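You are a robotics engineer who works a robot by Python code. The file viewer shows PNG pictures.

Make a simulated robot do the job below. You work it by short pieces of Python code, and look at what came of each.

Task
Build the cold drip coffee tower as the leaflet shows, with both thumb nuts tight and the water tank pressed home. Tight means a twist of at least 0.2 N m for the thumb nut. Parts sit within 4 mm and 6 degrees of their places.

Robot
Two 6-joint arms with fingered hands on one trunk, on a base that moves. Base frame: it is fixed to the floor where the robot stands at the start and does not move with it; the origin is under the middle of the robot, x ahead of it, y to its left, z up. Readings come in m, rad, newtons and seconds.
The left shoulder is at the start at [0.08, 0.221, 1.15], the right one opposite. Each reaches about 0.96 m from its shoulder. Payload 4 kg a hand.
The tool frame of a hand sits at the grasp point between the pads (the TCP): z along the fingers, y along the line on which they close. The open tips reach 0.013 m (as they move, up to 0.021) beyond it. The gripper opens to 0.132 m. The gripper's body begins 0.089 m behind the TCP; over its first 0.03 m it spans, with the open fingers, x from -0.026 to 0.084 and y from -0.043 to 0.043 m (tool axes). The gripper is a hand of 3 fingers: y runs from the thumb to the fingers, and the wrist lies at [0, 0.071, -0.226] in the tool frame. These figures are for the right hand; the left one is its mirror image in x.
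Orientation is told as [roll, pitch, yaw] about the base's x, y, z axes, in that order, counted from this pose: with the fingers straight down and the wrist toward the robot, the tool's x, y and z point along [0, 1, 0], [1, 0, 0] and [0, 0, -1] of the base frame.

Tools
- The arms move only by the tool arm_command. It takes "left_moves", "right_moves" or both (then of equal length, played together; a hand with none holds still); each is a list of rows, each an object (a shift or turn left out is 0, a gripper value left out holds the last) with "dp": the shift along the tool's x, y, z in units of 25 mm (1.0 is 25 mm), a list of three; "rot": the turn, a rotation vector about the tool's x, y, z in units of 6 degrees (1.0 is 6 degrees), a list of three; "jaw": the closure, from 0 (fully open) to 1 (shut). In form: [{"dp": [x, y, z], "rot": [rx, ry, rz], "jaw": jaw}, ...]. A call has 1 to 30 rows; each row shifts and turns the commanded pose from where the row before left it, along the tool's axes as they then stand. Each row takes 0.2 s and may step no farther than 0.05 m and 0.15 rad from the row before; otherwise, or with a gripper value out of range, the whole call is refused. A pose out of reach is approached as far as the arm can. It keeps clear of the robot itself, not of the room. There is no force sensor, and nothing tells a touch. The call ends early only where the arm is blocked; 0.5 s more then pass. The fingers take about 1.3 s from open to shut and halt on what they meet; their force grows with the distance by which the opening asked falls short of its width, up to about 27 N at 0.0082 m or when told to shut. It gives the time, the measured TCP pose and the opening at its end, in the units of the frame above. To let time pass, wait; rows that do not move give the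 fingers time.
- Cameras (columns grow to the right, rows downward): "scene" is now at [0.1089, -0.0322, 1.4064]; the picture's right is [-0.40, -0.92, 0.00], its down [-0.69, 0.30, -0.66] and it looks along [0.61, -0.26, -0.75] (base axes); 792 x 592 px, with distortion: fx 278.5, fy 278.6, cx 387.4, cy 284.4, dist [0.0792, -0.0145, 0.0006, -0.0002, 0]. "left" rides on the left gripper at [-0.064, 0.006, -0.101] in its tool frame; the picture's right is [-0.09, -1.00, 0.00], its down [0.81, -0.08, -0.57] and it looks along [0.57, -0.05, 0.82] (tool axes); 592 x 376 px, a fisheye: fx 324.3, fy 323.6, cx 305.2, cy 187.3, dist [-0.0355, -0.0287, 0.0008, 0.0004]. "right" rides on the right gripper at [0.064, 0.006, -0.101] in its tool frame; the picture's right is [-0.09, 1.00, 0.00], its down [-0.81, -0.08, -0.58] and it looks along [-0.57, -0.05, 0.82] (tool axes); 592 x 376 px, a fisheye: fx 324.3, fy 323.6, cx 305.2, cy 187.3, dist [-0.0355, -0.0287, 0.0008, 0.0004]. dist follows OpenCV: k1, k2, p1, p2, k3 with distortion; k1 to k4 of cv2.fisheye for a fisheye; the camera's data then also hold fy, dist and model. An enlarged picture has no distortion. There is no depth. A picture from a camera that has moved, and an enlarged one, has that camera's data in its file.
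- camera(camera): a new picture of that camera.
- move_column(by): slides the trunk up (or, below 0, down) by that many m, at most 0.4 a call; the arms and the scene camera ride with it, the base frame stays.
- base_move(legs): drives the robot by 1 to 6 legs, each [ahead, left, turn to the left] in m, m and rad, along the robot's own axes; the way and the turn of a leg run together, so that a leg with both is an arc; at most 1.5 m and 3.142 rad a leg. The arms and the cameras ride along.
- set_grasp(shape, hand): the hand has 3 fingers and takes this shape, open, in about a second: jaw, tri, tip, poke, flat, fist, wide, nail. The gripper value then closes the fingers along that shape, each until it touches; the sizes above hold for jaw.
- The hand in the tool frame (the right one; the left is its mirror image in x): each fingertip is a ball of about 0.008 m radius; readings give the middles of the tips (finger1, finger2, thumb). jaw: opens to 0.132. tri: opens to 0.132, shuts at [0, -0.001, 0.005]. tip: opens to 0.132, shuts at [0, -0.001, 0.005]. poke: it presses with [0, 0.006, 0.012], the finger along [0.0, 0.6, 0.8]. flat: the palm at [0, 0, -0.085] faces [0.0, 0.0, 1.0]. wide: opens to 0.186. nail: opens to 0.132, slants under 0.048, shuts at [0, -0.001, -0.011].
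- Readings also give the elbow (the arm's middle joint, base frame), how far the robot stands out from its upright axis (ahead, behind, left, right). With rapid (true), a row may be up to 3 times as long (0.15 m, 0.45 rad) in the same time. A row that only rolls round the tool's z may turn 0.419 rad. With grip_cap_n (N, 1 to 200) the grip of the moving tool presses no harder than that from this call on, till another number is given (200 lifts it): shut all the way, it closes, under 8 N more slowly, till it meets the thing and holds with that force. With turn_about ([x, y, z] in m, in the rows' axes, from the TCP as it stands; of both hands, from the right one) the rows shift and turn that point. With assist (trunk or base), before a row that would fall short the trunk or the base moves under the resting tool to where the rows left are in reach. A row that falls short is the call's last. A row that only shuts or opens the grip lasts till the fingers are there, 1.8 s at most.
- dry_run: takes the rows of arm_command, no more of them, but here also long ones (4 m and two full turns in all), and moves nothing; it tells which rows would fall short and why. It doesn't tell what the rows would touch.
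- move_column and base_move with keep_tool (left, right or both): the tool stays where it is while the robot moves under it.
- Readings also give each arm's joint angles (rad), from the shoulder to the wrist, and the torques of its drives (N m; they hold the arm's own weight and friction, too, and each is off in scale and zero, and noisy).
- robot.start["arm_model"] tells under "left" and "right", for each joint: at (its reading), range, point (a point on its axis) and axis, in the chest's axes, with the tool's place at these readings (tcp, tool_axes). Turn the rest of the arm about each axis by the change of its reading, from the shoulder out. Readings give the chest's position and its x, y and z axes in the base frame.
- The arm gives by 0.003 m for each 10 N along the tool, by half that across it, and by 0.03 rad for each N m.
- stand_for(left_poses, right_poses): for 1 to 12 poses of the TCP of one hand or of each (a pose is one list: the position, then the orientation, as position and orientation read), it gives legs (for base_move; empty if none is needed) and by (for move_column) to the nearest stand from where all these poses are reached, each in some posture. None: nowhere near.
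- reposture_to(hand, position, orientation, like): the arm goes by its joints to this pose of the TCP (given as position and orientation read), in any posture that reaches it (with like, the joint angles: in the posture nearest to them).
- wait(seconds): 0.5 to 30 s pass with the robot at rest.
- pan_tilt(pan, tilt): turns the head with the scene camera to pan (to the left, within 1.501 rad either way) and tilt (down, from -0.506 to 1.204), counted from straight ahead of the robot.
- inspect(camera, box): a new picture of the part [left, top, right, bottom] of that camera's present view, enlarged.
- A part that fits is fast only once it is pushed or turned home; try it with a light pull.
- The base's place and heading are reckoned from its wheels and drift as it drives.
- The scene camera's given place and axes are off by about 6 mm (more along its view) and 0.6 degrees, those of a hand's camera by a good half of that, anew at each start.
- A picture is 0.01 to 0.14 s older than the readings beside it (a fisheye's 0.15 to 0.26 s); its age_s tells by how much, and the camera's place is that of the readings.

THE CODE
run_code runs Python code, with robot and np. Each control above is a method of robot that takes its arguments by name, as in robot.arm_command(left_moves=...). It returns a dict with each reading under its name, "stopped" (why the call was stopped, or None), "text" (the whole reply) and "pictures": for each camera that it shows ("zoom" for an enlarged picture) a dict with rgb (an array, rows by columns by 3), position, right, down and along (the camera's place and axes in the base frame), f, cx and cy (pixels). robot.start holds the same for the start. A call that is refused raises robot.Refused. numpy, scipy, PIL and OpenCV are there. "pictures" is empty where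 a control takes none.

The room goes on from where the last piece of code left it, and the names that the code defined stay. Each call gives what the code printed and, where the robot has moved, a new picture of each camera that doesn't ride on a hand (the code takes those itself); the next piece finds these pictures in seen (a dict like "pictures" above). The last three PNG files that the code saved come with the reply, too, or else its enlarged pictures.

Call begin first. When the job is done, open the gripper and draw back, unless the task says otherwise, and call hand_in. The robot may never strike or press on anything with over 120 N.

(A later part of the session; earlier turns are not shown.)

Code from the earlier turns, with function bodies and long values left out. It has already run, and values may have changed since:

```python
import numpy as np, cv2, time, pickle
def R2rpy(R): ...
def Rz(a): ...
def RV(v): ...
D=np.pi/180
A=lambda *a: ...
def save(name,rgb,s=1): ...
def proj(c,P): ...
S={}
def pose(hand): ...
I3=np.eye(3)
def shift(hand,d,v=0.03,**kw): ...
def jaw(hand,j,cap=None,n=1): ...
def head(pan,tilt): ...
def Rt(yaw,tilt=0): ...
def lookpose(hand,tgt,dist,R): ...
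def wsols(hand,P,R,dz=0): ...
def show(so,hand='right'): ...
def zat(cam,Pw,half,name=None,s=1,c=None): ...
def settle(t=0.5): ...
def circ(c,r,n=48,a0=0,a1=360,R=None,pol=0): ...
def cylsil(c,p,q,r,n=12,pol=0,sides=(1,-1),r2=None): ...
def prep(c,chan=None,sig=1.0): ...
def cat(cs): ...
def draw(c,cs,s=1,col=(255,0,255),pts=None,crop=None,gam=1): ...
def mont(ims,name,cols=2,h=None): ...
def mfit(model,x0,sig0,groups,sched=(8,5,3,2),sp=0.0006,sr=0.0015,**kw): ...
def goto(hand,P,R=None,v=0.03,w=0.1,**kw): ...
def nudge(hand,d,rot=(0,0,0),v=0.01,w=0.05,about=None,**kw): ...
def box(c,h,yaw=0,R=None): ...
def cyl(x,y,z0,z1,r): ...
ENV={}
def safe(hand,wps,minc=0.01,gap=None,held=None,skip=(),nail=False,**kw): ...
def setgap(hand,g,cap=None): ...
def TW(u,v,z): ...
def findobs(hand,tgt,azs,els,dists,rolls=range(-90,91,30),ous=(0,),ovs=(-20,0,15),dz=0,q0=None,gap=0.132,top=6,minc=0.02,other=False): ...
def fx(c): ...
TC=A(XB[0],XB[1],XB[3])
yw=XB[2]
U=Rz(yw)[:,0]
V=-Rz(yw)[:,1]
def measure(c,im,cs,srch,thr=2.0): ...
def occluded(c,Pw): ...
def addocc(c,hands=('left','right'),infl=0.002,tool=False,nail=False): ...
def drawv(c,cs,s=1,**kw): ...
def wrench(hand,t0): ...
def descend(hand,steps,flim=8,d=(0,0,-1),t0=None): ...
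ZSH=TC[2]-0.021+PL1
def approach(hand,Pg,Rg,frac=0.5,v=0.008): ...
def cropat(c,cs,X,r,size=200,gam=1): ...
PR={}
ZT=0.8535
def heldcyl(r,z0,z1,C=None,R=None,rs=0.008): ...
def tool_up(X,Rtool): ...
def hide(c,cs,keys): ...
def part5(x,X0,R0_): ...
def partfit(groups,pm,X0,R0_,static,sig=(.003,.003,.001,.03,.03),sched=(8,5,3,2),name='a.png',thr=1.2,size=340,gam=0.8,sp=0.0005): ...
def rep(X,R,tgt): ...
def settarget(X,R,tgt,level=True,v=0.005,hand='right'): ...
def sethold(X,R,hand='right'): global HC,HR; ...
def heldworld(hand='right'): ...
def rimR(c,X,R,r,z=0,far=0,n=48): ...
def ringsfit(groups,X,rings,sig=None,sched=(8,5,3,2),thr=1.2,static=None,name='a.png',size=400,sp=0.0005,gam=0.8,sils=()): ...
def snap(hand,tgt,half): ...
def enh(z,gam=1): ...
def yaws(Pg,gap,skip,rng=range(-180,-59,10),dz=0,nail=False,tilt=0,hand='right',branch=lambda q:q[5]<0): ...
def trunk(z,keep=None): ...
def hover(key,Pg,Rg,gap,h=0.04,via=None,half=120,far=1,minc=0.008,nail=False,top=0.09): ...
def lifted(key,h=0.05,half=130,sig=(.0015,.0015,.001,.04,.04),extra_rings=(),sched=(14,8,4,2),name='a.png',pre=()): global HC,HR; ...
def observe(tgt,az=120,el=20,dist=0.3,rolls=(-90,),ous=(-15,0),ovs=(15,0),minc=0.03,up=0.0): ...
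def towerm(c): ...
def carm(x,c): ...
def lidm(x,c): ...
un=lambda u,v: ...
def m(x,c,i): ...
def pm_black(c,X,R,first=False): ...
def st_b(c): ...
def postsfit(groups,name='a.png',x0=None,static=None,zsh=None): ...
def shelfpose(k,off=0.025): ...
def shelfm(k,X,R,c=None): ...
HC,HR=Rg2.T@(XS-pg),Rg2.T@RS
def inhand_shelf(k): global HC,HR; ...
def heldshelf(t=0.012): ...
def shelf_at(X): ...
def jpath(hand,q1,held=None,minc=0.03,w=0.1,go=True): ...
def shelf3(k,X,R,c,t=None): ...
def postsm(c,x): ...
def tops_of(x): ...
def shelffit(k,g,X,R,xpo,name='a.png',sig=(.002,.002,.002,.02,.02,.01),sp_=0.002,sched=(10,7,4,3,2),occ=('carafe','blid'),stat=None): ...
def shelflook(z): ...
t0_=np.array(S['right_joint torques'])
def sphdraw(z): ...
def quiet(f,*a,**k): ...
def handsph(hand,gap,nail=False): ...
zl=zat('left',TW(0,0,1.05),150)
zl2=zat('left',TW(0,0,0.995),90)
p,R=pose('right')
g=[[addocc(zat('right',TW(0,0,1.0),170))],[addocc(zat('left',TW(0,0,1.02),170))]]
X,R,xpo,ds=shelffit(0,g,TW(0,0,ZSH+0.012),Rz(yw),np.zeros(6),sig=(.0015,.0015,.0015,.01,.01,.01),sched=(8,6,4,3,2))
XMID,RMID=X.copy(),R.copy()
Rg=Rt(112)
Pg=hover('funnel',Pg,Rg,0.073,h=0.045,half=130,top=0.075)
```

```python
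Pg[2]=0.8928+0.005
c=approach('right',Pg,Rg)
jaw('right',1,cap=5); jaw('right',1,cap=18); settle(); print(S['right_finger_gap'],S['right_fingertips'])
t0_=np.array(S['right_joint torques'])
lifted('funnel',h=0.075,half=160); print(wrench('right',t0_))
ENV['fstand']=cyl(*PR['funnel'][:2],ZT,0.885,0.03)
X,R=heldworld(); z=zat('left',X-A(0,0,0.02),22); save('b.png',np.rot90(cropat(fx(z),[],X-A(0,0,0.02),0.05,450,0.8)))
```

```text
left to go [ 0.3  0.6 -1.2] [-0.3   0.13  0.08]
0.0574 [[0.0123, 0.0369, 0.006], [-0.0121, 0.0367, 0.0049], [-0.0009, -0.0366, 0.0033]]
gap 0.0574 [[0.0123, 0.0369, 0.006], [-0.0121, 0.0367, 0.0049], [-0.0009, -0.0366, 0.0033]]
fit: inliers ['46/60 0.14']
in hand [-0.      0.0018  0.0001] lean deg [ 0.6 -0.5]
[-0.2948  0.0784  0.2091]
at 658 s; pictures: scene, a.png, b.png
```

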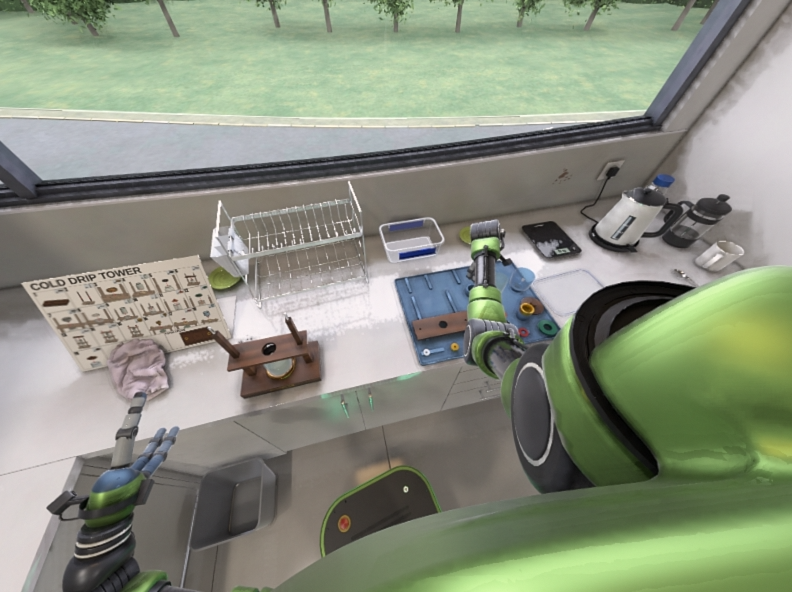

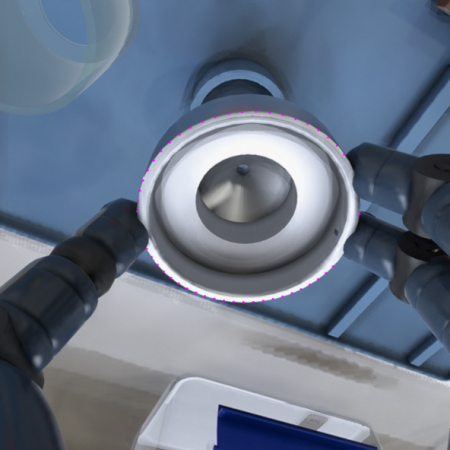

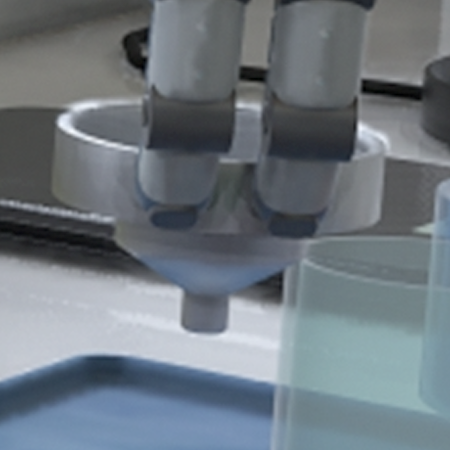

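```python
hc=np.vstack([heldcyl(0.0326,-0.0145,0,rs=0.007),[np.r_[HC+HR@A(0,0,-0.034),0.005]]])
def entry2(zf,yaw=140,y0=170,up=0.035,xy=None,start=None):
    xy=XMID[:2] if xy is None else xy; T=lambda u,v,z:A(xy[0],xy[1],z)+U*u+V*v
    return [(A(0.58,-0.35,max(1.06,zf+up-0.02)) if start is None else start,Rt(145)),tool_up(T(-0.2,-0.08,zf+up+0.01),Rt(y0)),tool_up(T(-0.07,-0.12,zf+up+0.005),Rt(y0)),tool_up(T(0,-0.08,zf+up),Rt((y0+yaw)/2)),tool_up(T(0,0,zf+up),Rt(yaw))]
shift('right',[0,0,0.05]); trunk(1.52,'left')
ZF=1.0015+0.0145
wps=entry2(ZF,yaw=142,up=0.036)
safe('right',wps[:3],held=hc,v=0.025); safe('right',wps[3:],held=hc,v=0.015)
goto('right',*tool_up(A(*XMID[:2],ZF+0.014),Rt(142)),v=0.005); head(0.3,0.85)
observe(A(*XMID[:2],1.015),(125,135),(10,18),0.3,minc=0.03); settle()
def midm(c): return shelf3(0,XMID,RMID,c)
def st_mid(occ): 
    def f(c): return hide(c,midm(c),['PL2','PR2']+occ)+hide(c,postsm(c,xpo),['midS']+occ)
    return f
def pm_funnel(c,X,R,first=False): return [rimR(c,X,R,0.0326,0,far=1),rimR(c,X,R,0.0326,-0.0145,far=-1)]+cylsil(c,X-R[:,2]*0.013,X-R[:,2]*0.001,0.0326,6)
def look4(X,hr=150,hl=55,hw=130): return [[addocc(zat('right',X,hr))],[addocc(zat('left',X,hl)),addocc(zat('left',X,hw))]]
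X,R=heldworld(); g=look4(X-A(0,0,0.012),170)
X,R,cf=partfit(g,pm_funnel,X,R,st_mid([cyl(X[0],X[1],X[2]-0.03,X[2],0.033)]),sig=(.002,.002,.002,.02,.02),sched=(12,9,6,4,2),size=450); b=rep(X,R,A(*XMID[:2],ZF))
```

```text
path err 0.0000 margin 0.23 jump 0.06 minq1 0.01 q [-0.85  0.2   0.    1.85 -0.57 -1.63 -2.27] | PR2 37.2(thp0), PR3 48.8(thp0), midS 53.1(thd0), PR1 80.7(thd0)
path err 0.0000 margin 0.34 jump 0.08 minq1 0.24 q [-0.75  0.61  0.    1.2  -0.68 -1.66 -1.83] | midS 11.5(held), PR3 23.4(cam), PR2 24.3(cam), blid 35.9(held)
0.73 (np.int64(125), np.int64(18), np.float64(0.3), -90, 0, 15) [0.519 0.319 1.073] [ 0.68 -0.25  0.    1.66  2.12 -1.28  0.86] PL2 60.9(thd0), PL3 67.1(thd0)
path err 0.0000 margin 0.57 jump 0.06 minq1 -0.43 q [ 0.68 -0.25  0.    1.66  2.12 -1.28  0.86] | PL2 60.9(thd0), PL3 67.1(thd0), midS 77.5(f1d0), otherarm 88.4(thd0/wrist)
Traceback (most recent call last):
  File "code113", line 10, in <module>
    observe(A(*XMID[:2],1.015),(125,135),(10,18),0.3,minc=0.03); settle()
    ~~~~~~~^^^^^^^^^^^^^^^^^^^^^^^^^^^^^^^^^^^^^^^^^^^^^^^^^^^^
  File "code84", line 5, in observe
    safe('left',[(o[0][2],o[0][3])],minc=min(minc,0.02))
    ~~~~^^^^^^^^^^^^^^^^^^^^^^^^^^^^^^^^^^^^^^^^^^^^^^^^
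RuntimeError: dry run: left hand would fall short: row 1, 2, 3, 4, 5 (row 1: the arm would meet the robot's body; short by 0.009 m and 0.017 rad; another posture of the arm reaches the last pose; with assist the robot looks for a place from which the rows are in reach)
left fingertips at the last pose, as now bent (base frame): [[0.519, 0.353, 1.008], [0.513, 0.331, 1.0], [0.531, 0.288, 1.142]]
at 675 s; pictures: scene
```

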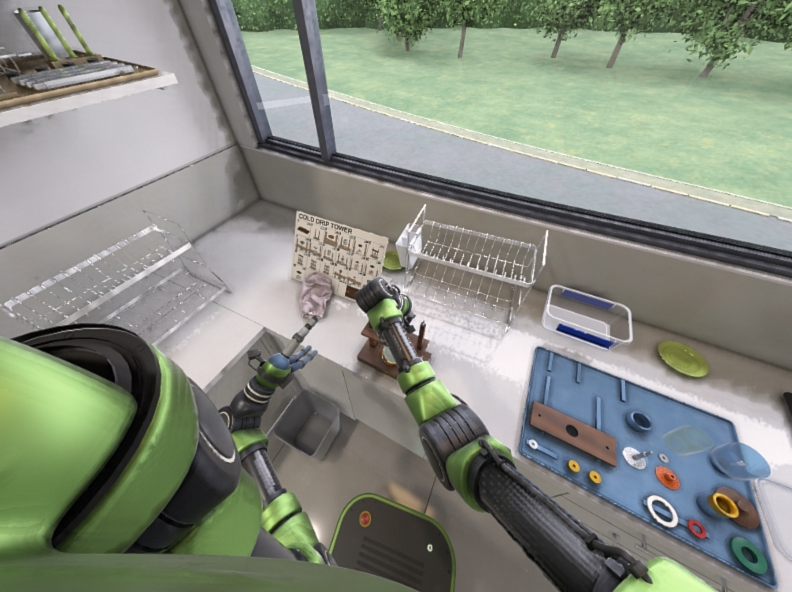

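```python
def observe(tgt,az=120,el=20,dist=0.3,rolls=(-90,),ous=(-15,0),ovs=(15,0),minc=0.03):
    o=quiet(findobs,'left',tgt,np.atleast_1d(az).tolist(),np.atleast_1d(el).tolist(),np.atleast_1d(dist).tolist(),rolls=rolls,ous=ous,ovs=ovs,minc=minc,other=True)
    o=[k for k in o if k[4][1]>-0.36]
    if not o: raise RuntimeError('no observer pose')
    print('observer',o[0][1],o[0][4].round(2),o[0][5]); p,R=pose('left')
    for pre in ([],[(p+A(0.04,0.04,0),R)],[(p+A(0.05,0.03,-0.03),R)]):
        try: quiet(safe,'left',pre+[(o[0][2],o[0][3])],minc=min(minc,0.02)); return
        except RuntimeError as e: err=e
    raise err
observe(A(*XMID[:2],1.015),(125,135),(10,18),0.3,minc=0.03); settle()
def midm(c): return shelf3(0,XMID,RMID,c)
def st_mid(occ): 
    def f(c): return hide(c,midm(c),['PL2','PR2']+occ)+hide(c,postsm(c,xpo),['midS']+occ)
    return f
def pm_funnel(c,X,R,first=False): return [rimR(c,X,R,0.0326,0,far=1),rimR(c,X,R,0.0326,-0.0145,far=-1)]+cylsil(c,X-R[:,2]*0.013,X-R[:,2]*0.001,0.0326,6)
def look4(X,hr=150,hl=55,hw=130): return [[addocc(zat('right',X,hr))],[addocc(zat('left',X,hl)),addocc(zat('left',X,hw))]]
X,R=heldworld(); g=look4(X-A(0,0,0.012),170)
X,R,cf=partfit(g,pm_funnel,X,R,st_mid([cyl(X[0],X[1],X[2]-0.03,X[2],0.033)]),sig=(.002,.002,.002,.02,.02),sched=(12,9,6,4,2),size=450); b=rep(X,R,A(*XMID[:2],ZF))
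```

```text
observer (125, 18, 0.3, -90, 0, 15) [ 0.68 -0.25  0.    1.66  2.12 -1.28  0.86] PL2 60.9(thd0), PL3 67.1(thd0)
fit: inliers ['97/842 0.35', '48/842 0.68', '264/842 0.40']
cam shifts [[-0.4, -0.6, 0.5], [-0.7, 0.2, 0.2]]
off u,v,z mm [-1.6  -1.08 11.88] lean toward u,v deg [ 0.08 -0.78]
at 678 s; pictures: scene, a.png
```

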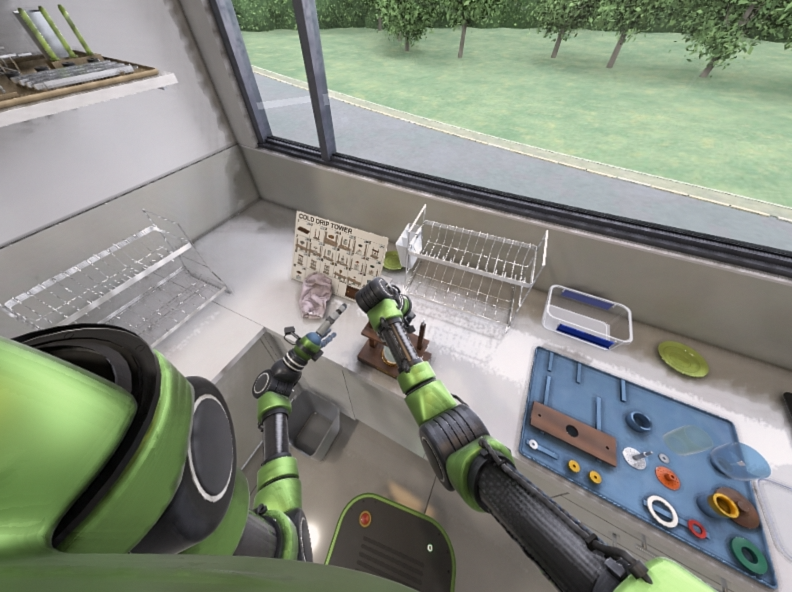

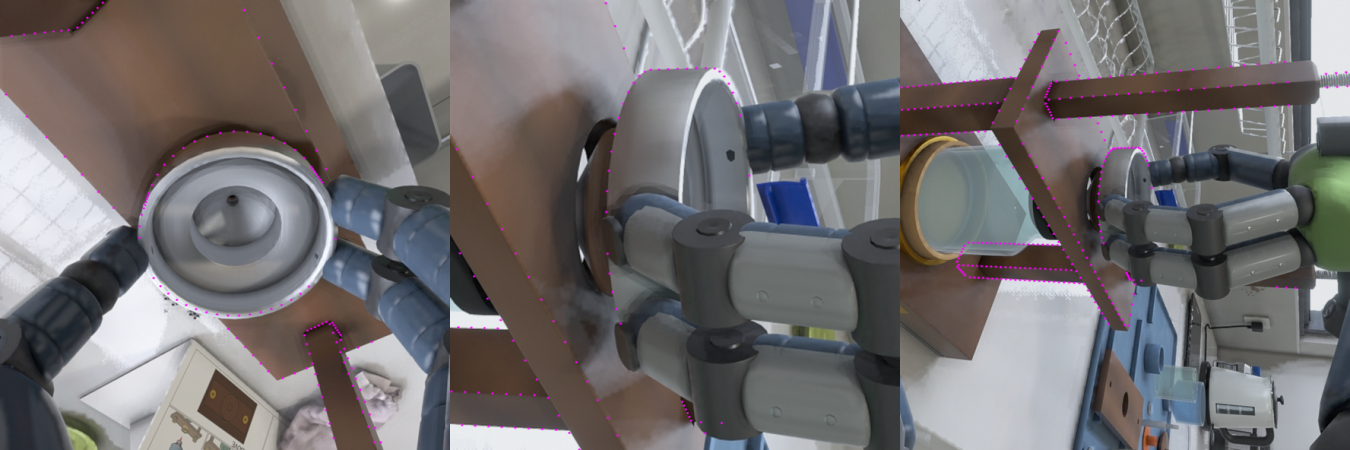

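```python
nudge('right',-b*[1,1,0]+A(0,0,-0.002),np.cross(R[:,2],[0,0,1])*0.7,about=X); settle(); t0_=np.array(S['right_joint torques'])
descend('right',[0.003,0.003,0.002,0.0015,0.0015,0.0015,0.0015],flim=3,t0=t0_)
X=A(*XMID[:2],ZF); g=look4(X-A(0,0,0.008),170)
X,R,cf=partfit(g,pm_funnel,X,I3,st_mid([cyl(X[0],X[1],X[2]-0.03,X[2],0.033)]),sig=(.002,.002,.002,.02,.02),sched=(12,9,6,4,2),size=400); b=rep(X,R,A(*XMID[:2],ZF))
```

```text
cmd 3.0 moved [ 0.3 -0.9 -3.3] F [ 0.1 -0.1 -0.3] gap 0.0568
cmd 6.0 moved [ 1.4  0.8 -6.6] F [ 0.1  0.1 -0.2] gap 0.0568
cmd 8.0 moved [ 1.2  0.9 -8. ] F [0.  0.3 0.6] gap 0.0568
cmd 9.5 moved [ 1.6  0.3 -9.6] F [0.1 0.2 0.5] gap 0.0568
cmd 11.0 moved [  1.3   0.8 -10.1] F [-0.5 -0.4  3.1] gap 0.0568
fit: inliers ['69/842 0.50', '57/842 0.62', '244/842 0.57']
cam shifts [[-0.3, -0.4, 0.4], [-0.2, -0.0, 0.0]]
off u,v,z mm [-0.17  0.46  0.03] lean toward u,v deg [ 0.72 -0.69]
at 684 s; pictures: scene, a.png
```

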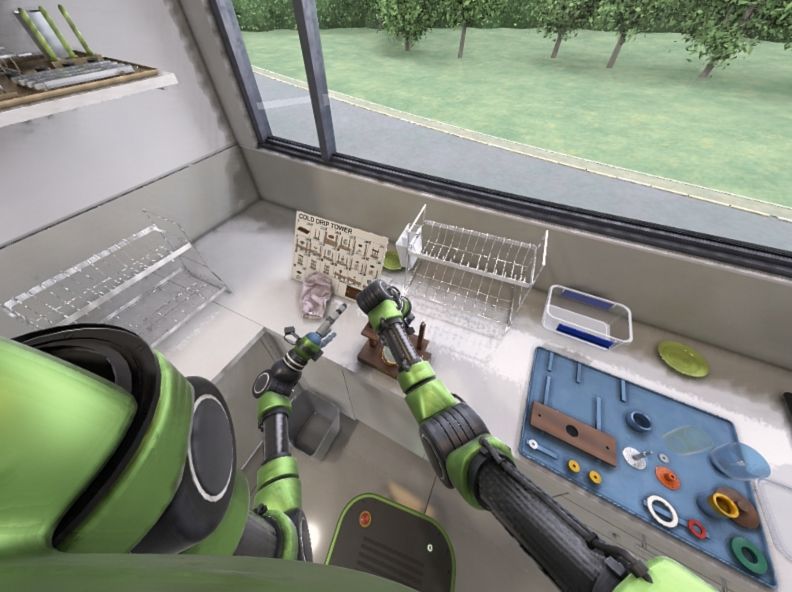

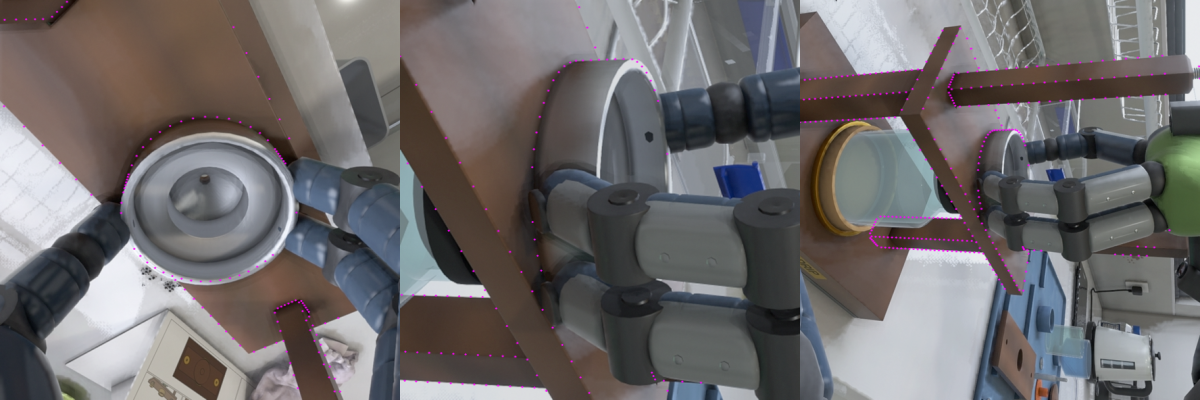

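```python
nudge('right',[0,0,0.0015]); setgap('right',0.064); setgap('right',0.075); nudge('right',[0,0,0.035],v=0.008); settle()
ENV['funnel']=cyl(*XMID[:2],1.0,ZF,0.0326)
g=look4(A(*XMID[:2],1.01),110,50)
x=ringsfit(g,XMID,[(0.0326,ZF-0.0005,1),(0.030,ZF,0),(0.030,ZF-0.012,1),(0.0165,ZF-0.012,0)],static=st_mid(['funnel']),sched=(12,9,6,4,2),size=500,name='a.png'); XFU=x[:2].copy(); print((x[:2]-TC[:2])@U[:2],(x[:2]-TC[:2])@V[:2])
```

```text
fit: inliers ['156/926 0.27', '65/926 0.94', '325/926 0.51']
xy [0.5639 0.1443] rings [[0.0332, 1.0157], [0.0303, 1.0169], [0.0298, 1.0051], [0.0166, 1.0035]]
0.000884757717289197 0.0007418330402410824
at 688 s; pictures: scene, a.png
```

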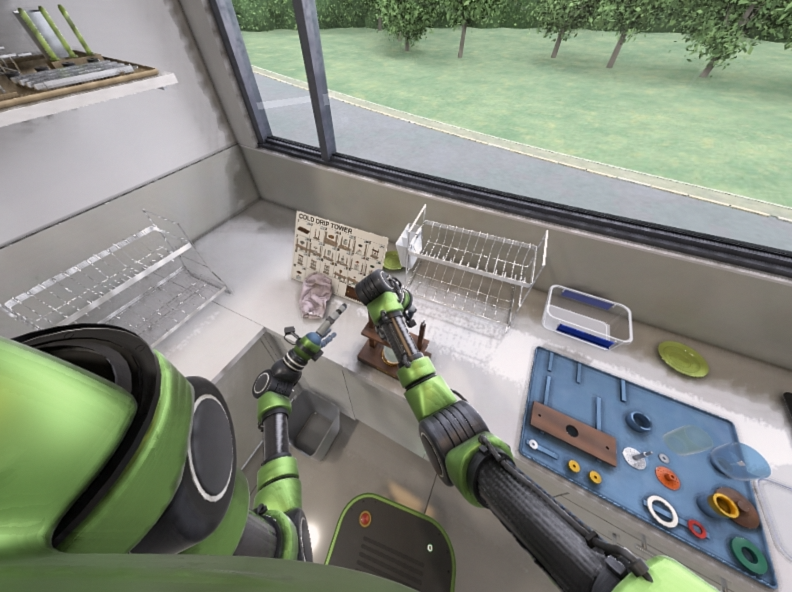

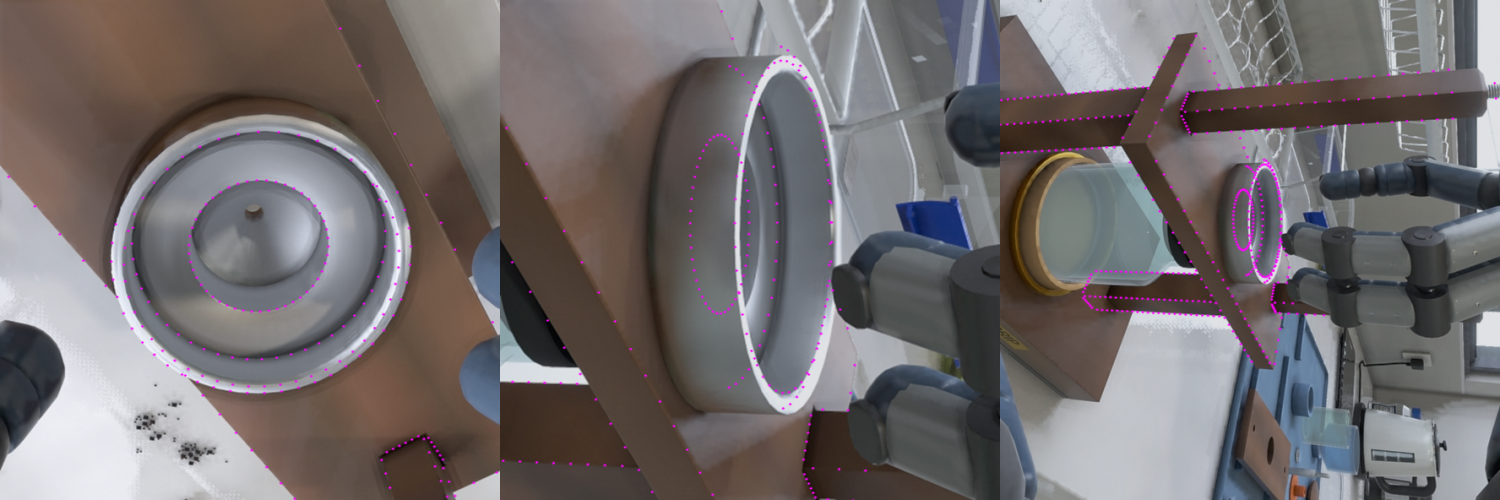

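```python
lib=r'''
def obj(cs,name):
    for k in cs: k['obj']=name
    return cs
def shiftmeas(c,im,cs,rad):
    "best 2-D shift of each object's whole outline"
    Pw,T,O,pol=cat(cs); uv=proj(c,Pw); t=proj(c,Pw+T*1e-4)-uv; t/=np.linalg.norm(t,axis=1)[:,None]+1e-12; n=np.c_[t[:,1],-t[:,0]]
    H,W=im.shape[:2]; ok=np.concatenate([np.broadcast_to(k.get('vis',True),len(k['P'])) for k in cs])&(uv[:,0]>3)&(uv[:,0]<W-4)&(uv[:,1]>3)&(uv[:,1]<H-4)&(((Pw-c['position'])@c['along'])>0.01)
    if c.get('occ') is not None: ok&=~occluded(c,Pw)
    ob=np.concatenate([np.full(len(k['P']),k.get('obj','static'),object) for k in cs])
    gx=cv2.Sobel(im,cv2.CV_32F,1,0).reshape(H,W,-1)/8; gy=cv2.Sobel(im,cv2.CV_32F,0,1).reshape(H,W,-1)/8
    tg_=uv.copy(); sh=np.arange(-rad,rad+1); DX,DY=[a.ravel() for a in np.meshgrid(sh,sh)]
    for o in set(ob):
        m=ok&(ob==o)
        if m.sum()<8: ok&=ob!=o; continue
        x=np.clip(np.round(uv[m,0])[None]+DX[:,None],0,W-1).astype(int); y=np.clip(np.round(uv[m,1])[None]+DY[:,None],0,H-1).astype(int)
        a,b=gx[y,x],gy[y,x]; nn=n[m][None]
        gn=np.linalg.norm(a*nn[...,:1]+b*nn[...,1:],axis=2); gt=np.linalg.norm(-a*nn[...,1:]+b*nn[...,:1],axis=2)
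        sc=(np.tanh(np.maximum(gn-gt,0)/5)).mean(1)*np.exp(-0.25*(DX**2+DY**2)/rad**2); k=sc.argmax(); tg_[m]+=[DX[k],DY[k]]
    return tg_,n,ok
def efit(model,x0,cams,sched=(10,6,3,2),chan=None,prior=None,camf=None,thr=2.0,fs=0.7,verbose=True,sig=1.0):
    x0=np.array(x0,float); x=x0.copy(); ims=[prep(c,chan,sig) for c in cams]
    gc=(lambda x,i:cams[i]) if camf is None else camf
    for s in sched:
        Ms=[]
        for i in range(len(cams)):
            c=gc(x,i); cs=model(x,c,i)
            Ms.append(measure(c,ims[i],cs,s,thr) if s>0 else shiftmeas(c,prep(c,chan,1.8),cs,int(max(4,min(-s*c['f']/1000/0.25*0.25/max(0.1,np.median(np.linalg.norm(np.vstack([k['P'] for k in cs])-c['position'],axis=1))),30)))))
        f=max(fs,s/4) if s>0 else 4.0
        def raw(x):
            o=[]
            for i,(tg_,n,ok) in enumerate(Ms):
                c=gc(x,i); o.append(((proj(c,np.vstack([k['P'] for k in model(x,c,i)])[ok])-tg_[ok])*n[ok]).sum(1) if ok.any() else np.zeros(0))
            return o
        def pri(x): return np.zeros(0) if prior is None else (prior(x) if callable(prior) else (x-x0)/np.array(prior))
        for rep_ in range(2):
            r0=np.concatenate(raw(x)); p0=pri(x); h=1e-5; J=np.zeros((len(r0),len(x))); Jp=np.zeros((len(p0),len(x)))
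            for j in range(len(x)):
                y=x.copy(); y[j]+=h; J[:,j]=(np.concatenate(raw(y))-r0)/h; Jp[:,j]=(pri(y)-p0)/h
            dx=np.zeros(len(x))
            for k in range(25):
                ff=f*max(1,4*0.7**k); r=(r0+J@dx)/ff; w=(0.25/(1+r*r))/f**2*(1 if s>0 else 8)
                dx=np.linalg.solve(J.T@(J*w[:,None])+Jp.T@Jp+1e-6*np.eye(len(x)),-(J.T@(w*r0))-Jp.T@p0)
            x=x+dx
            if np.abs(dx).max()<1e-3: break
    if verbose: print('fit: inliers',['%d/%d %.2f'%((np.abs(r)<1).sum(),len(r),np.median(np.abs(r)) if len(r) else -1) for r in raw(x)])
    return x
def pairfit(groups,pm,X0,R0_,tm,T0,static=None,sig=(.003,.003,.002,.03,.03),sigt=(.002,.002,.0007),occT=(),occP=(),sched=(-4,-2,5,3,2),name='a.png',size=450,thr=1.0,gam=0.8,show=None,en=False):
    "held part pm(c,X,R) and its upright target tm(c,T), fitted together; negative sched entries: outline search in mm"
    cams=[fx(c) for g in groups for c in g]; stc=[static(c) if static else [] for c in cams]; T0=np.array(T0,float)
    vis=[[k.get('vis',True) for k in (hide(c,pm(c,X0,R0_),list(occP)) if pm else [])+hide(c,tm(c,T0),list(occT))] for c in cams]
    def m(x,c,i):
        cs=(obj(pm(c,*part5(x,X0,R0_)),'p') if pm else [])+obj(tm(c,T0+x[5:8]),'t')
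        for k,v in zip(cs,vis[i]): k['vis']=v
        return cs+stc[i]
    x,cf,dv=mfit(m,np.zeros(8),list(sig)+list(sigt),groups,sched,sp=0.0006,sr=0.0008,thr=thr)
    if name:
        ims=[drawv(enh(c) if en else c,m(x,c,i),gam=gam) for i,c in enumerate(cf) if show is None or i in show]; mont(ims,name,min(3,len(ims)),size)
    X,R=part5(x,X0,R0_); T=T0+x[5:8]; d=T-TW(0,0,0); print('cams',(dv[:,:3]*1000).round(1).tolist(),'target u,v %.2f %.2f z %.4f'%(d@U*1000,d@V*1000,T[2]))
    return X,R,T
'''
open('lib17.py','w').write(lib); exec(lib)
def tm_funnel(c,T): return [rimR(c,T,I3,0.0326,0,far=1),rimR(c,T,I3,0.0297,0,far=0),rimR(c,T,I3,0.0326,-0.0145,far=-1)]+cylsil(c,T-A(0,0,0.013),T-A(0,0,0.002),0.0326,6)
t0=time.time()
_,_,TFU=pairfit(g,None,np.zeros(3),I3,tm_funnel,A(*XFU,ZF),st_mid(['funnel']),show=(0,1),size=500); print(time.time()-t0)
```

```text
fit: inliers ['88/128 0.67', '85/124 0.65', '320/387 0.47']
cams [[-0.7, 0.1, 0.7], [0.1, -0.3, 0.2]] target u,v -0.00 0.07 z 1.0177
1.3080658912658691
at 688 s; pictures: a.png
```

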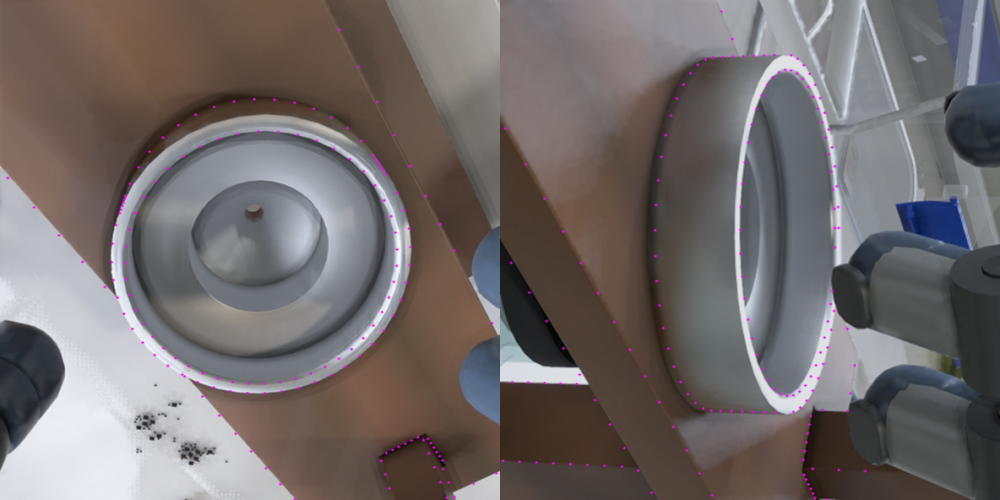

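```python
ZF=1.0172; TFU[2]=ZF; ENV['funnel']=cyl(*TFU[:2],1.0,ZF,0.0326)
def leave(z,yaw=None,y0=170):
    p,R=pose('right'); yaw=R2rpy(R)[2]/D%360 if yaw is None else yaw
    safe('right',[(TW(0,-0.08,z),Rt((y0+yaw)/2)),(TW(-0.07,-0.12,z),Rt(y0)),(TW(-0.2,-0.08,z),Rt(y0))],minc=0.008,v=0.02)
leave(1.06)
trunk(1.55,'left'); head(-0.5,0.95)
Rg=Rt(47); Pg=A(*PR['gasket'][:2],0.8625+0.005); print(show(wsols('right',Pg,Rg)),show(wsols('right',Pg+A(0,0,0.06),Rg)))
Pg=hover('gasket',Pg,Rg,0.063,h=0.035,half=150,top=0.06,via=[(A(0.55,-0.35,1.06),Rt(145)),(A(0.44,-0.54,1.0),Rt(95))],far=0)
```

```text
path err 0.0000 margin 0.31 jump 0.08 minq1 0.01 q [-0.57  0.01  0.    2.1  -0.45 -1.56 -2.52] | funnel 23.0(thd0), PR3 33.2(cam), PR2 34.0(cam), midS 38.7(thd0)
[([0.75, 0.31, 0.0, 1.03, -0.71, -1.4, -1.42], 0.6), ([0.75, 0.31, 0.0, 1.03, 2.43, 1.4, 1.73], 0.43)] [([0.75, 0.27, 0.0, 1.27, -0.7, -1.56, -1.55], 0.45), ([0.75, 0.27, 0.0, 1.27, 2.44, 1.56, 1.6], 0.42)]
path err 0.0000 margin 0.24 jump 0.05 minq1 -0.02 q [ 0.75  0.28  0.    1.18 -0.7  -1.5  -1.49] | gasket 28.4(thd0), rimN 28.7(thd0), oring 32.6(thd0), tray 36.0(f1d0)
gasket [ 0.3873 -0.5942  0.8623  0.0291] [1.2 0.5 0.  0. ]
at 705 s; pictures: scene, a.png
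```

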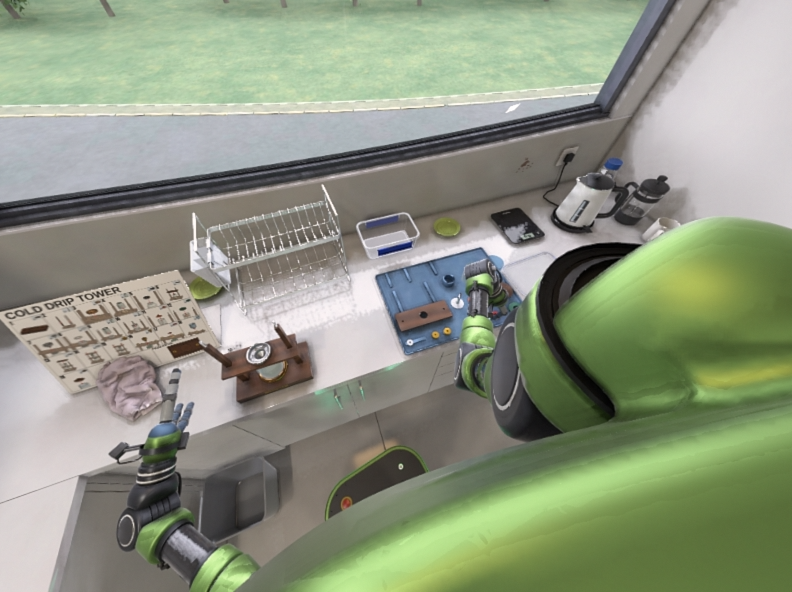

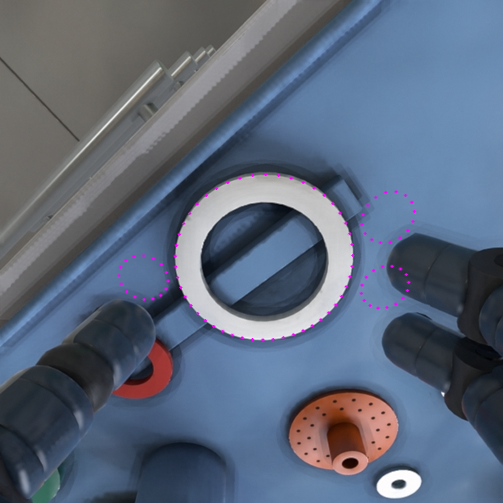

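```python
Rg=Rt(43); Pg[2]=0.8628+0.0045; t0_=np.array(S['right_joint torques'])
c=approach('right',Pg,Rg); print(wrench('right',t0_))
jaw('right',1,cap=3); jaw('right',1,cap=5); settle(); print(S['right_finger_gap'],S['right_fingertips'])
lifted('gasket',h=0.05,half=150,extra_rings=[(0.02,0,0)],sched=(-3,8,4,2))
```

```text
left to go [-0.8 -0.6 -0.3] [-0.2   0.05 -0.22]
[-0.2316  1.3539  5.6582]
0.0522 [[0.0123, 0.0362, 0.0051], [-0.0123, 0.0355, 0.0058], [0.0002, -0.032, 0.0043]]
gap 0.0518 [[0.0123, 0.0362, 0.0051], [-0.0123, 0.0355, 0.0058], [0.0002, -0.032, 0.0043]]
fit: inliers ['50/66 0.47']
in hand [-0.      0.0029  0.0058] lean deg [-1.6 -0.5]
at 713 s; pictures: scene, a.png
```

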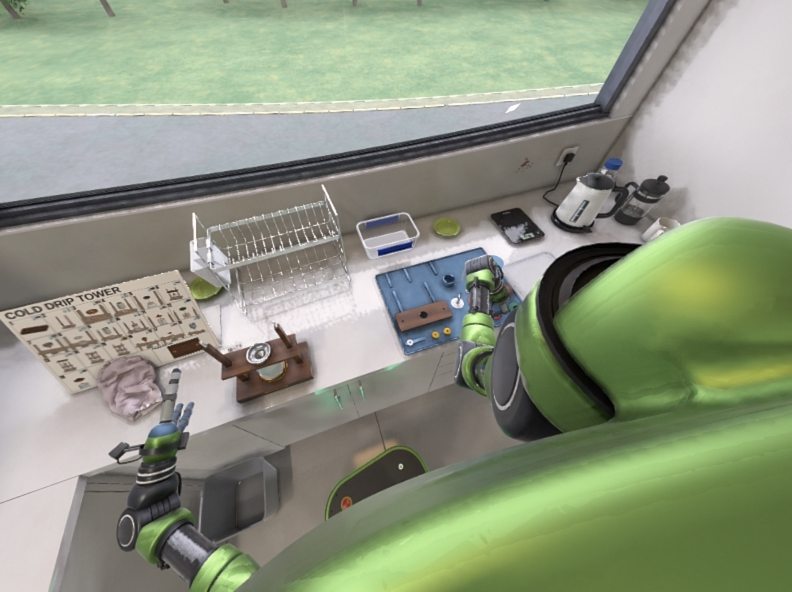

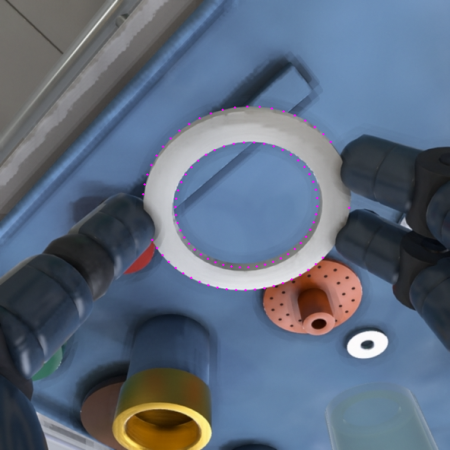

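```python
hc=heldcyl(0.029,-0.0035,0,rs=0.002)
wps=[(A(0.44,-0.54,1.0),Rt(95))]+entry2(ZF,yaw=142,up=0.03,xy=TFU[:2],start=A(0.55,-0.35,1.06))
safe('right',wps[:4],held=hc,v=0.025); safe('right',wps[4:],held=hc,v=0.015)
goto('right',*tool_up(TFU+A(0,0,0.013),Rt(142)),v=0.005); head(0.3,0.85); settle()
def pm_gasket(c,X,R): return [rimR(c,X,R,0.029,0,far=0),rimR(c,X,R,0.029,-0.0033,far=-1),rimR(c,X,R,0.02,0,far=0)]
def ringocc(X,r,n=24,rs=0.005): return [cyl(X[0]+r*np.cos(a),X[1]+r*np.sin(a),X[2]-0.0035,X[2],rs) for a in np.arange(n)*2*np.pi/n]
def gasketlook(size=450):
    X,R=heldworld(); g=look4(X-A(0,0,0.008),150,50)
    X,R,T=pairfit(g,pm_gasket,X,R,tm_funnel,TFU,st_mid(['funnel',cyl(*X[:2],X[2]-0.004,X[2],0.03)]),occT=ringocc(X,0.0245),show=(0,1),size=size); return X,R,T,rep(X,R,T)
X,R,T,b=gasketlook(550)
```

```text
path err 0.0000 margin 0.24 jump 0.05 minq1 -0.03 q [-0.86  0.2   0.    1.76 -0.59 -1.58 -2.23] | PR2 36.1(thp0), filter 45.6(held), PR3 47.6(thp0), rimN 48.6(thd0)
path err 0.0000 margin 0.39 jump 0.09 minq1 0.24 q [-0.75  0.63  0.    1.07 -0.68 -1.6  -1.79] | funnel 22.4(thd0), PR3 22.5(cam), PR2 25.5(cam), PL3 38.0(block)
fit: inliers ['130/162 0.37', '57/117 1.04', '340/382 0.43']
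cams [[-0.6, -0.8, 0.8], [-0.9, 0.4, 0.5]] target u,v -0.09 0.08 z 1.0175
off u,v,z mm [-2.18 -1.31 16.39] lean toward u,v deg [1.57 1.26]
at 730 s; pictures: scene, a.png
```

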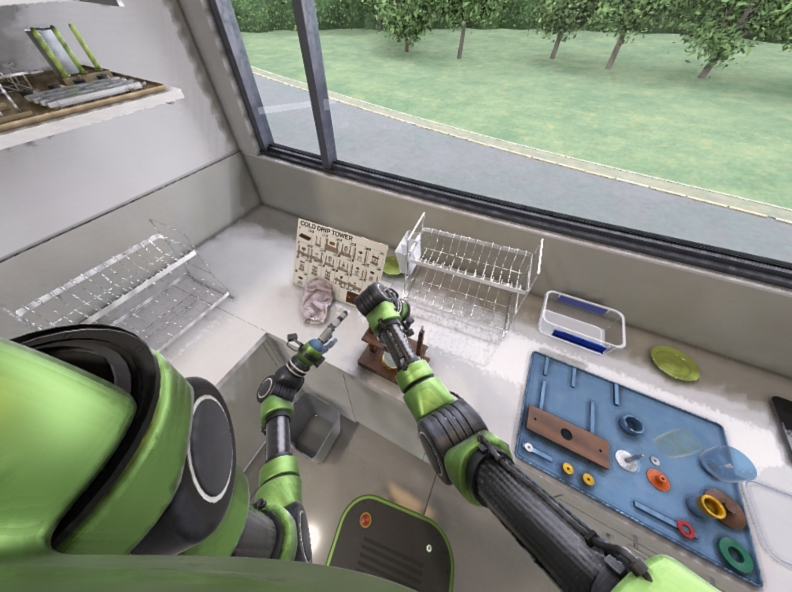

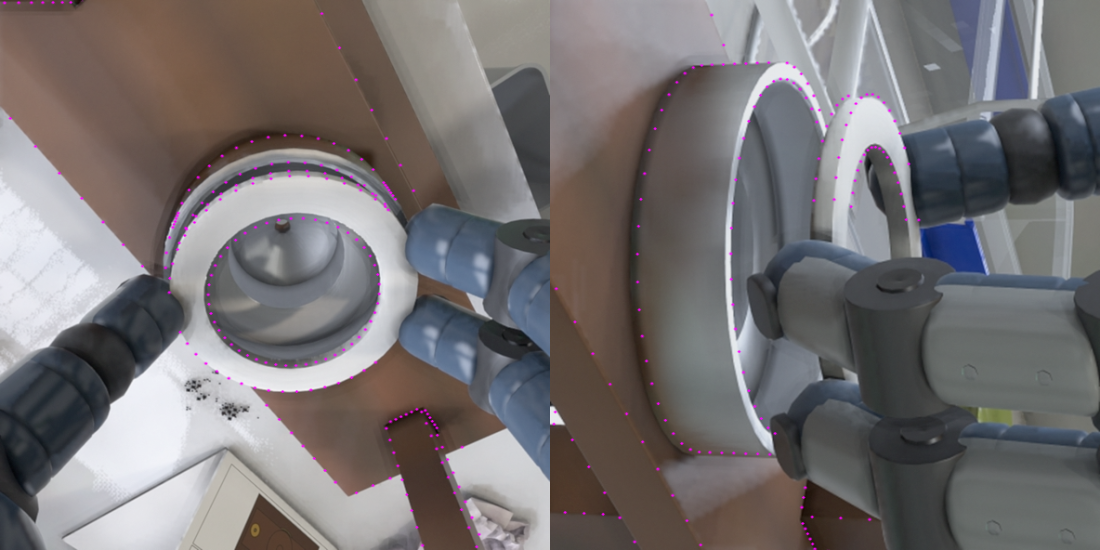

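```python
sethold(X,R); settarget(X,R,T+A(0,0,0.011),v=0.003)
t0_=np.array(S['right_joint torques'])
for it in range(3):
    X,R,T,b=gasketlook(450)
    if np.hypot(*b[:2])<0.0005: break
    sethold(X,R); nudge('right',-b*[1,1,0]); settle()
```

```text
fit: inliers ['116/171 0.56', '67/105 0.68', '325/377 0.44']
cams [[-0.8, -0.4, 0.5], [-1.1, 0.5, 0.6]] target u,v 0.12 -0.02 z 1.0176
off u,v,z mm [-0.11  0.28 10.47] lean toward u,v deg [0.59 0.69]
at 731 s; pictures: scene, a.png
```

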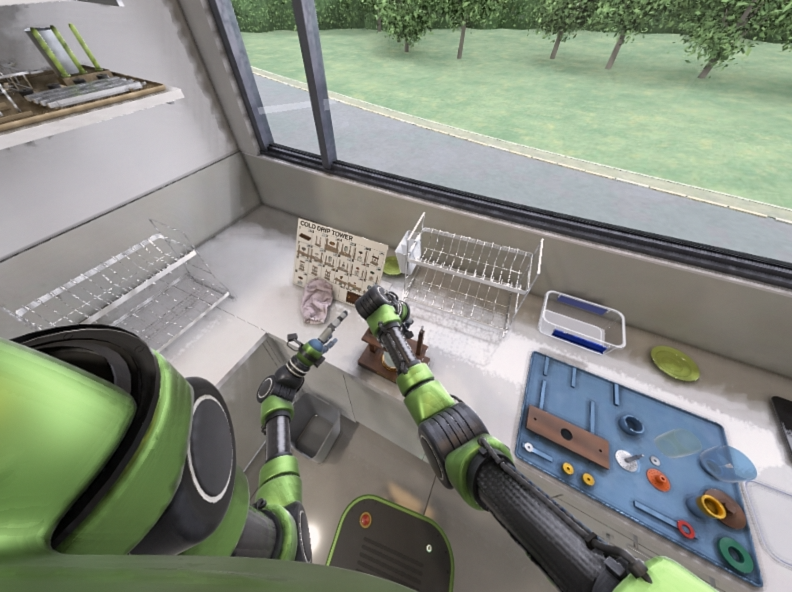

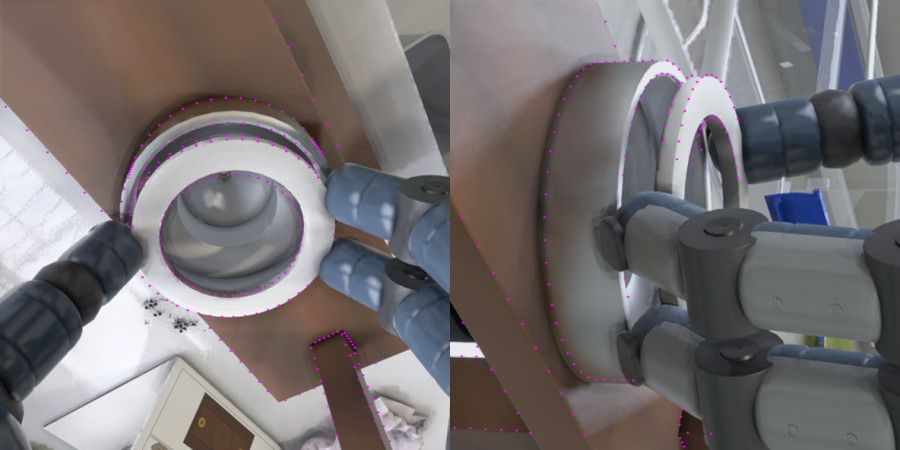

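```python
setgap('right',0.072); settle(); nudge('right',[0,0,0.025],v=0.008); settle()
g=look4(TFU-A(0,0,0.005),110,50)
mont([g[0][0]['rgb'],np.rot90(g[1][0]['rgb'])],'a.png',2,500)
```

```text
at 735 s; pictures: scene, a.png
```

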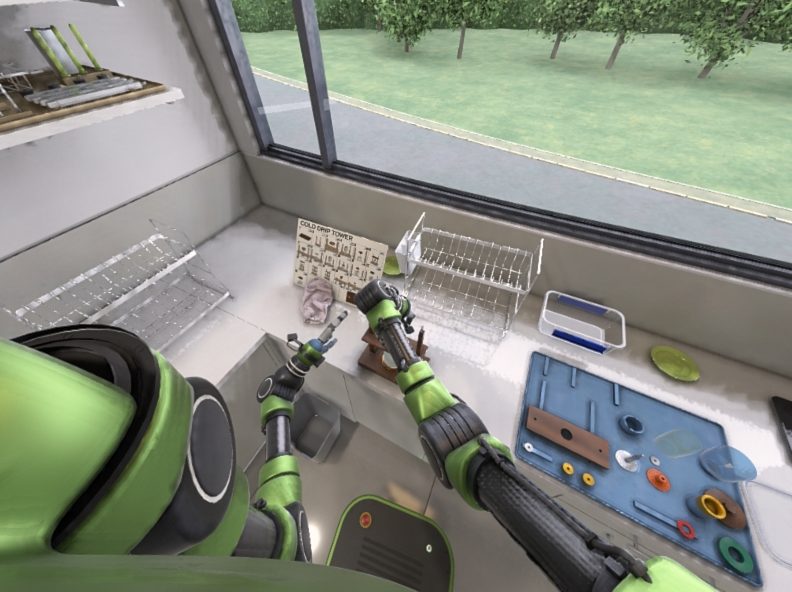

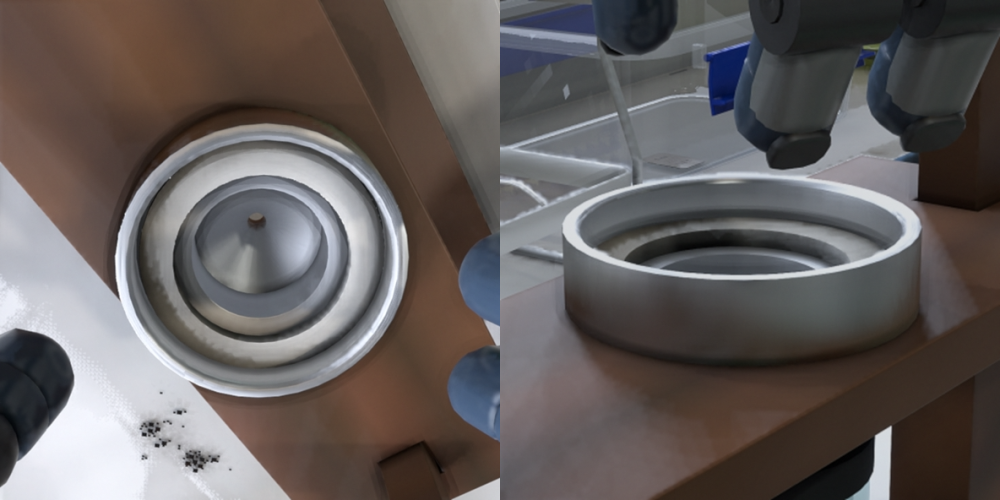

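```python
leave(1.06); setgap('right',0.132)
safe('right',[(A(0.55,-0.35,1.07),Rt(145))]); trunk(1.48,'left'); head(-0.6,0.9)
tt=A(*PR['tube'][:2],0.895); TV=[]
o=findobs('right',tt,[120,140,160],[20,30],[0.26],rolls=(120,150,180,210),ous=(0,),ovs=(-12,0,12),top=3,minc=0.025)
safe('right',[(o[0][2]+A(0,0,0.06),o[0][3]),(o[0][2],o[0][3])],minc=0.02); TV.append(snap('right',tt,100)); SIDE=[zat('right',A(*PR[k][:2],z),70) for k,z in (('filter',0.89),('orange',0.87),('valve',0.89),('tank',0.9))]
shift('right',[0,0,0.07])
R=Rt(105,5); Pp=lookpose('right',tt,0.24,R); safe('right',[(Pp,R)],minc=0.02); TV.append(snap('right',tt,100))
mont([draw(enh(fx(z)),[circ(PR['tube'][:3],PR['tube'][3]),circ(A(*PR['tube'][:2],ZT),PR['tube'][3])]) for z in TV],'a.png')
```

```text
path err 0.0000 margin 0.38 jump 0.08 minq1 -0.03 q [-0.57 -0.03  0.    2.04 -0.46 -1.47 -2.47] | funnel 26.9(thd0), PR3 33.3(cam), PR2 35.7(cam), PL3 40.9(block)
path err 0.0000 margin 0.23 jump 0.05 minq1 -0.05 q [ 0.22  0.14  0.    1.86 -0.26 -1.35 -2.77] | PR2 106.3(block), PR3 107.3(block), midS 119.1(thd0), PR1 133.6(thd0)
1.08 (160, 30, 0.26, 120, 0, 12) [ 0.441 -0.641  0.954] [ 0.56  0.03  0.    1.48 -1.59 -0.85 -1.65] tray 33.1(f2d0), counter 35.6(f2d0)
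0.98 (160, 30, 0.26, 120, 0, 0) [ 0.46  -0.627  0.963] [ 0.59 -0.04  0.    1.59 -1.57 -0.66 -1.55] filter 25.1(f2d), tray 42.7(f1d0)
0.81 (160, 30, 0.26, 180, 0, -12) [ 0.47  -0.628  0.983] [ 0.75  0.07  0.    1.76 -0.62 -1.08 -1.56] filter 25.2(f1d0), valve 67.2(thd0)
path err 0.0000 margin 0.23 jump 0.09 minq1 -0.02 q [ 0.56  0.03  0.    1.48 -1.59 -0.85 -1.65] | tray 33.4(f2d0), counter 35.9(f2d0), filter 38.3(f2p0), orange 39.7(f2d0)
path err 0.0000 margin 0.41 jump 0.10 minq1 0.05 q [ 0.76  0.58  0.    1.2  -0.43 -1.22 -2.59] | filter 48.7(f2d0), tank 49.3(thd0), tube 81.1(thd0), orange 91.4(f2d0)
at 758 s; pictures: scene, a.png
```

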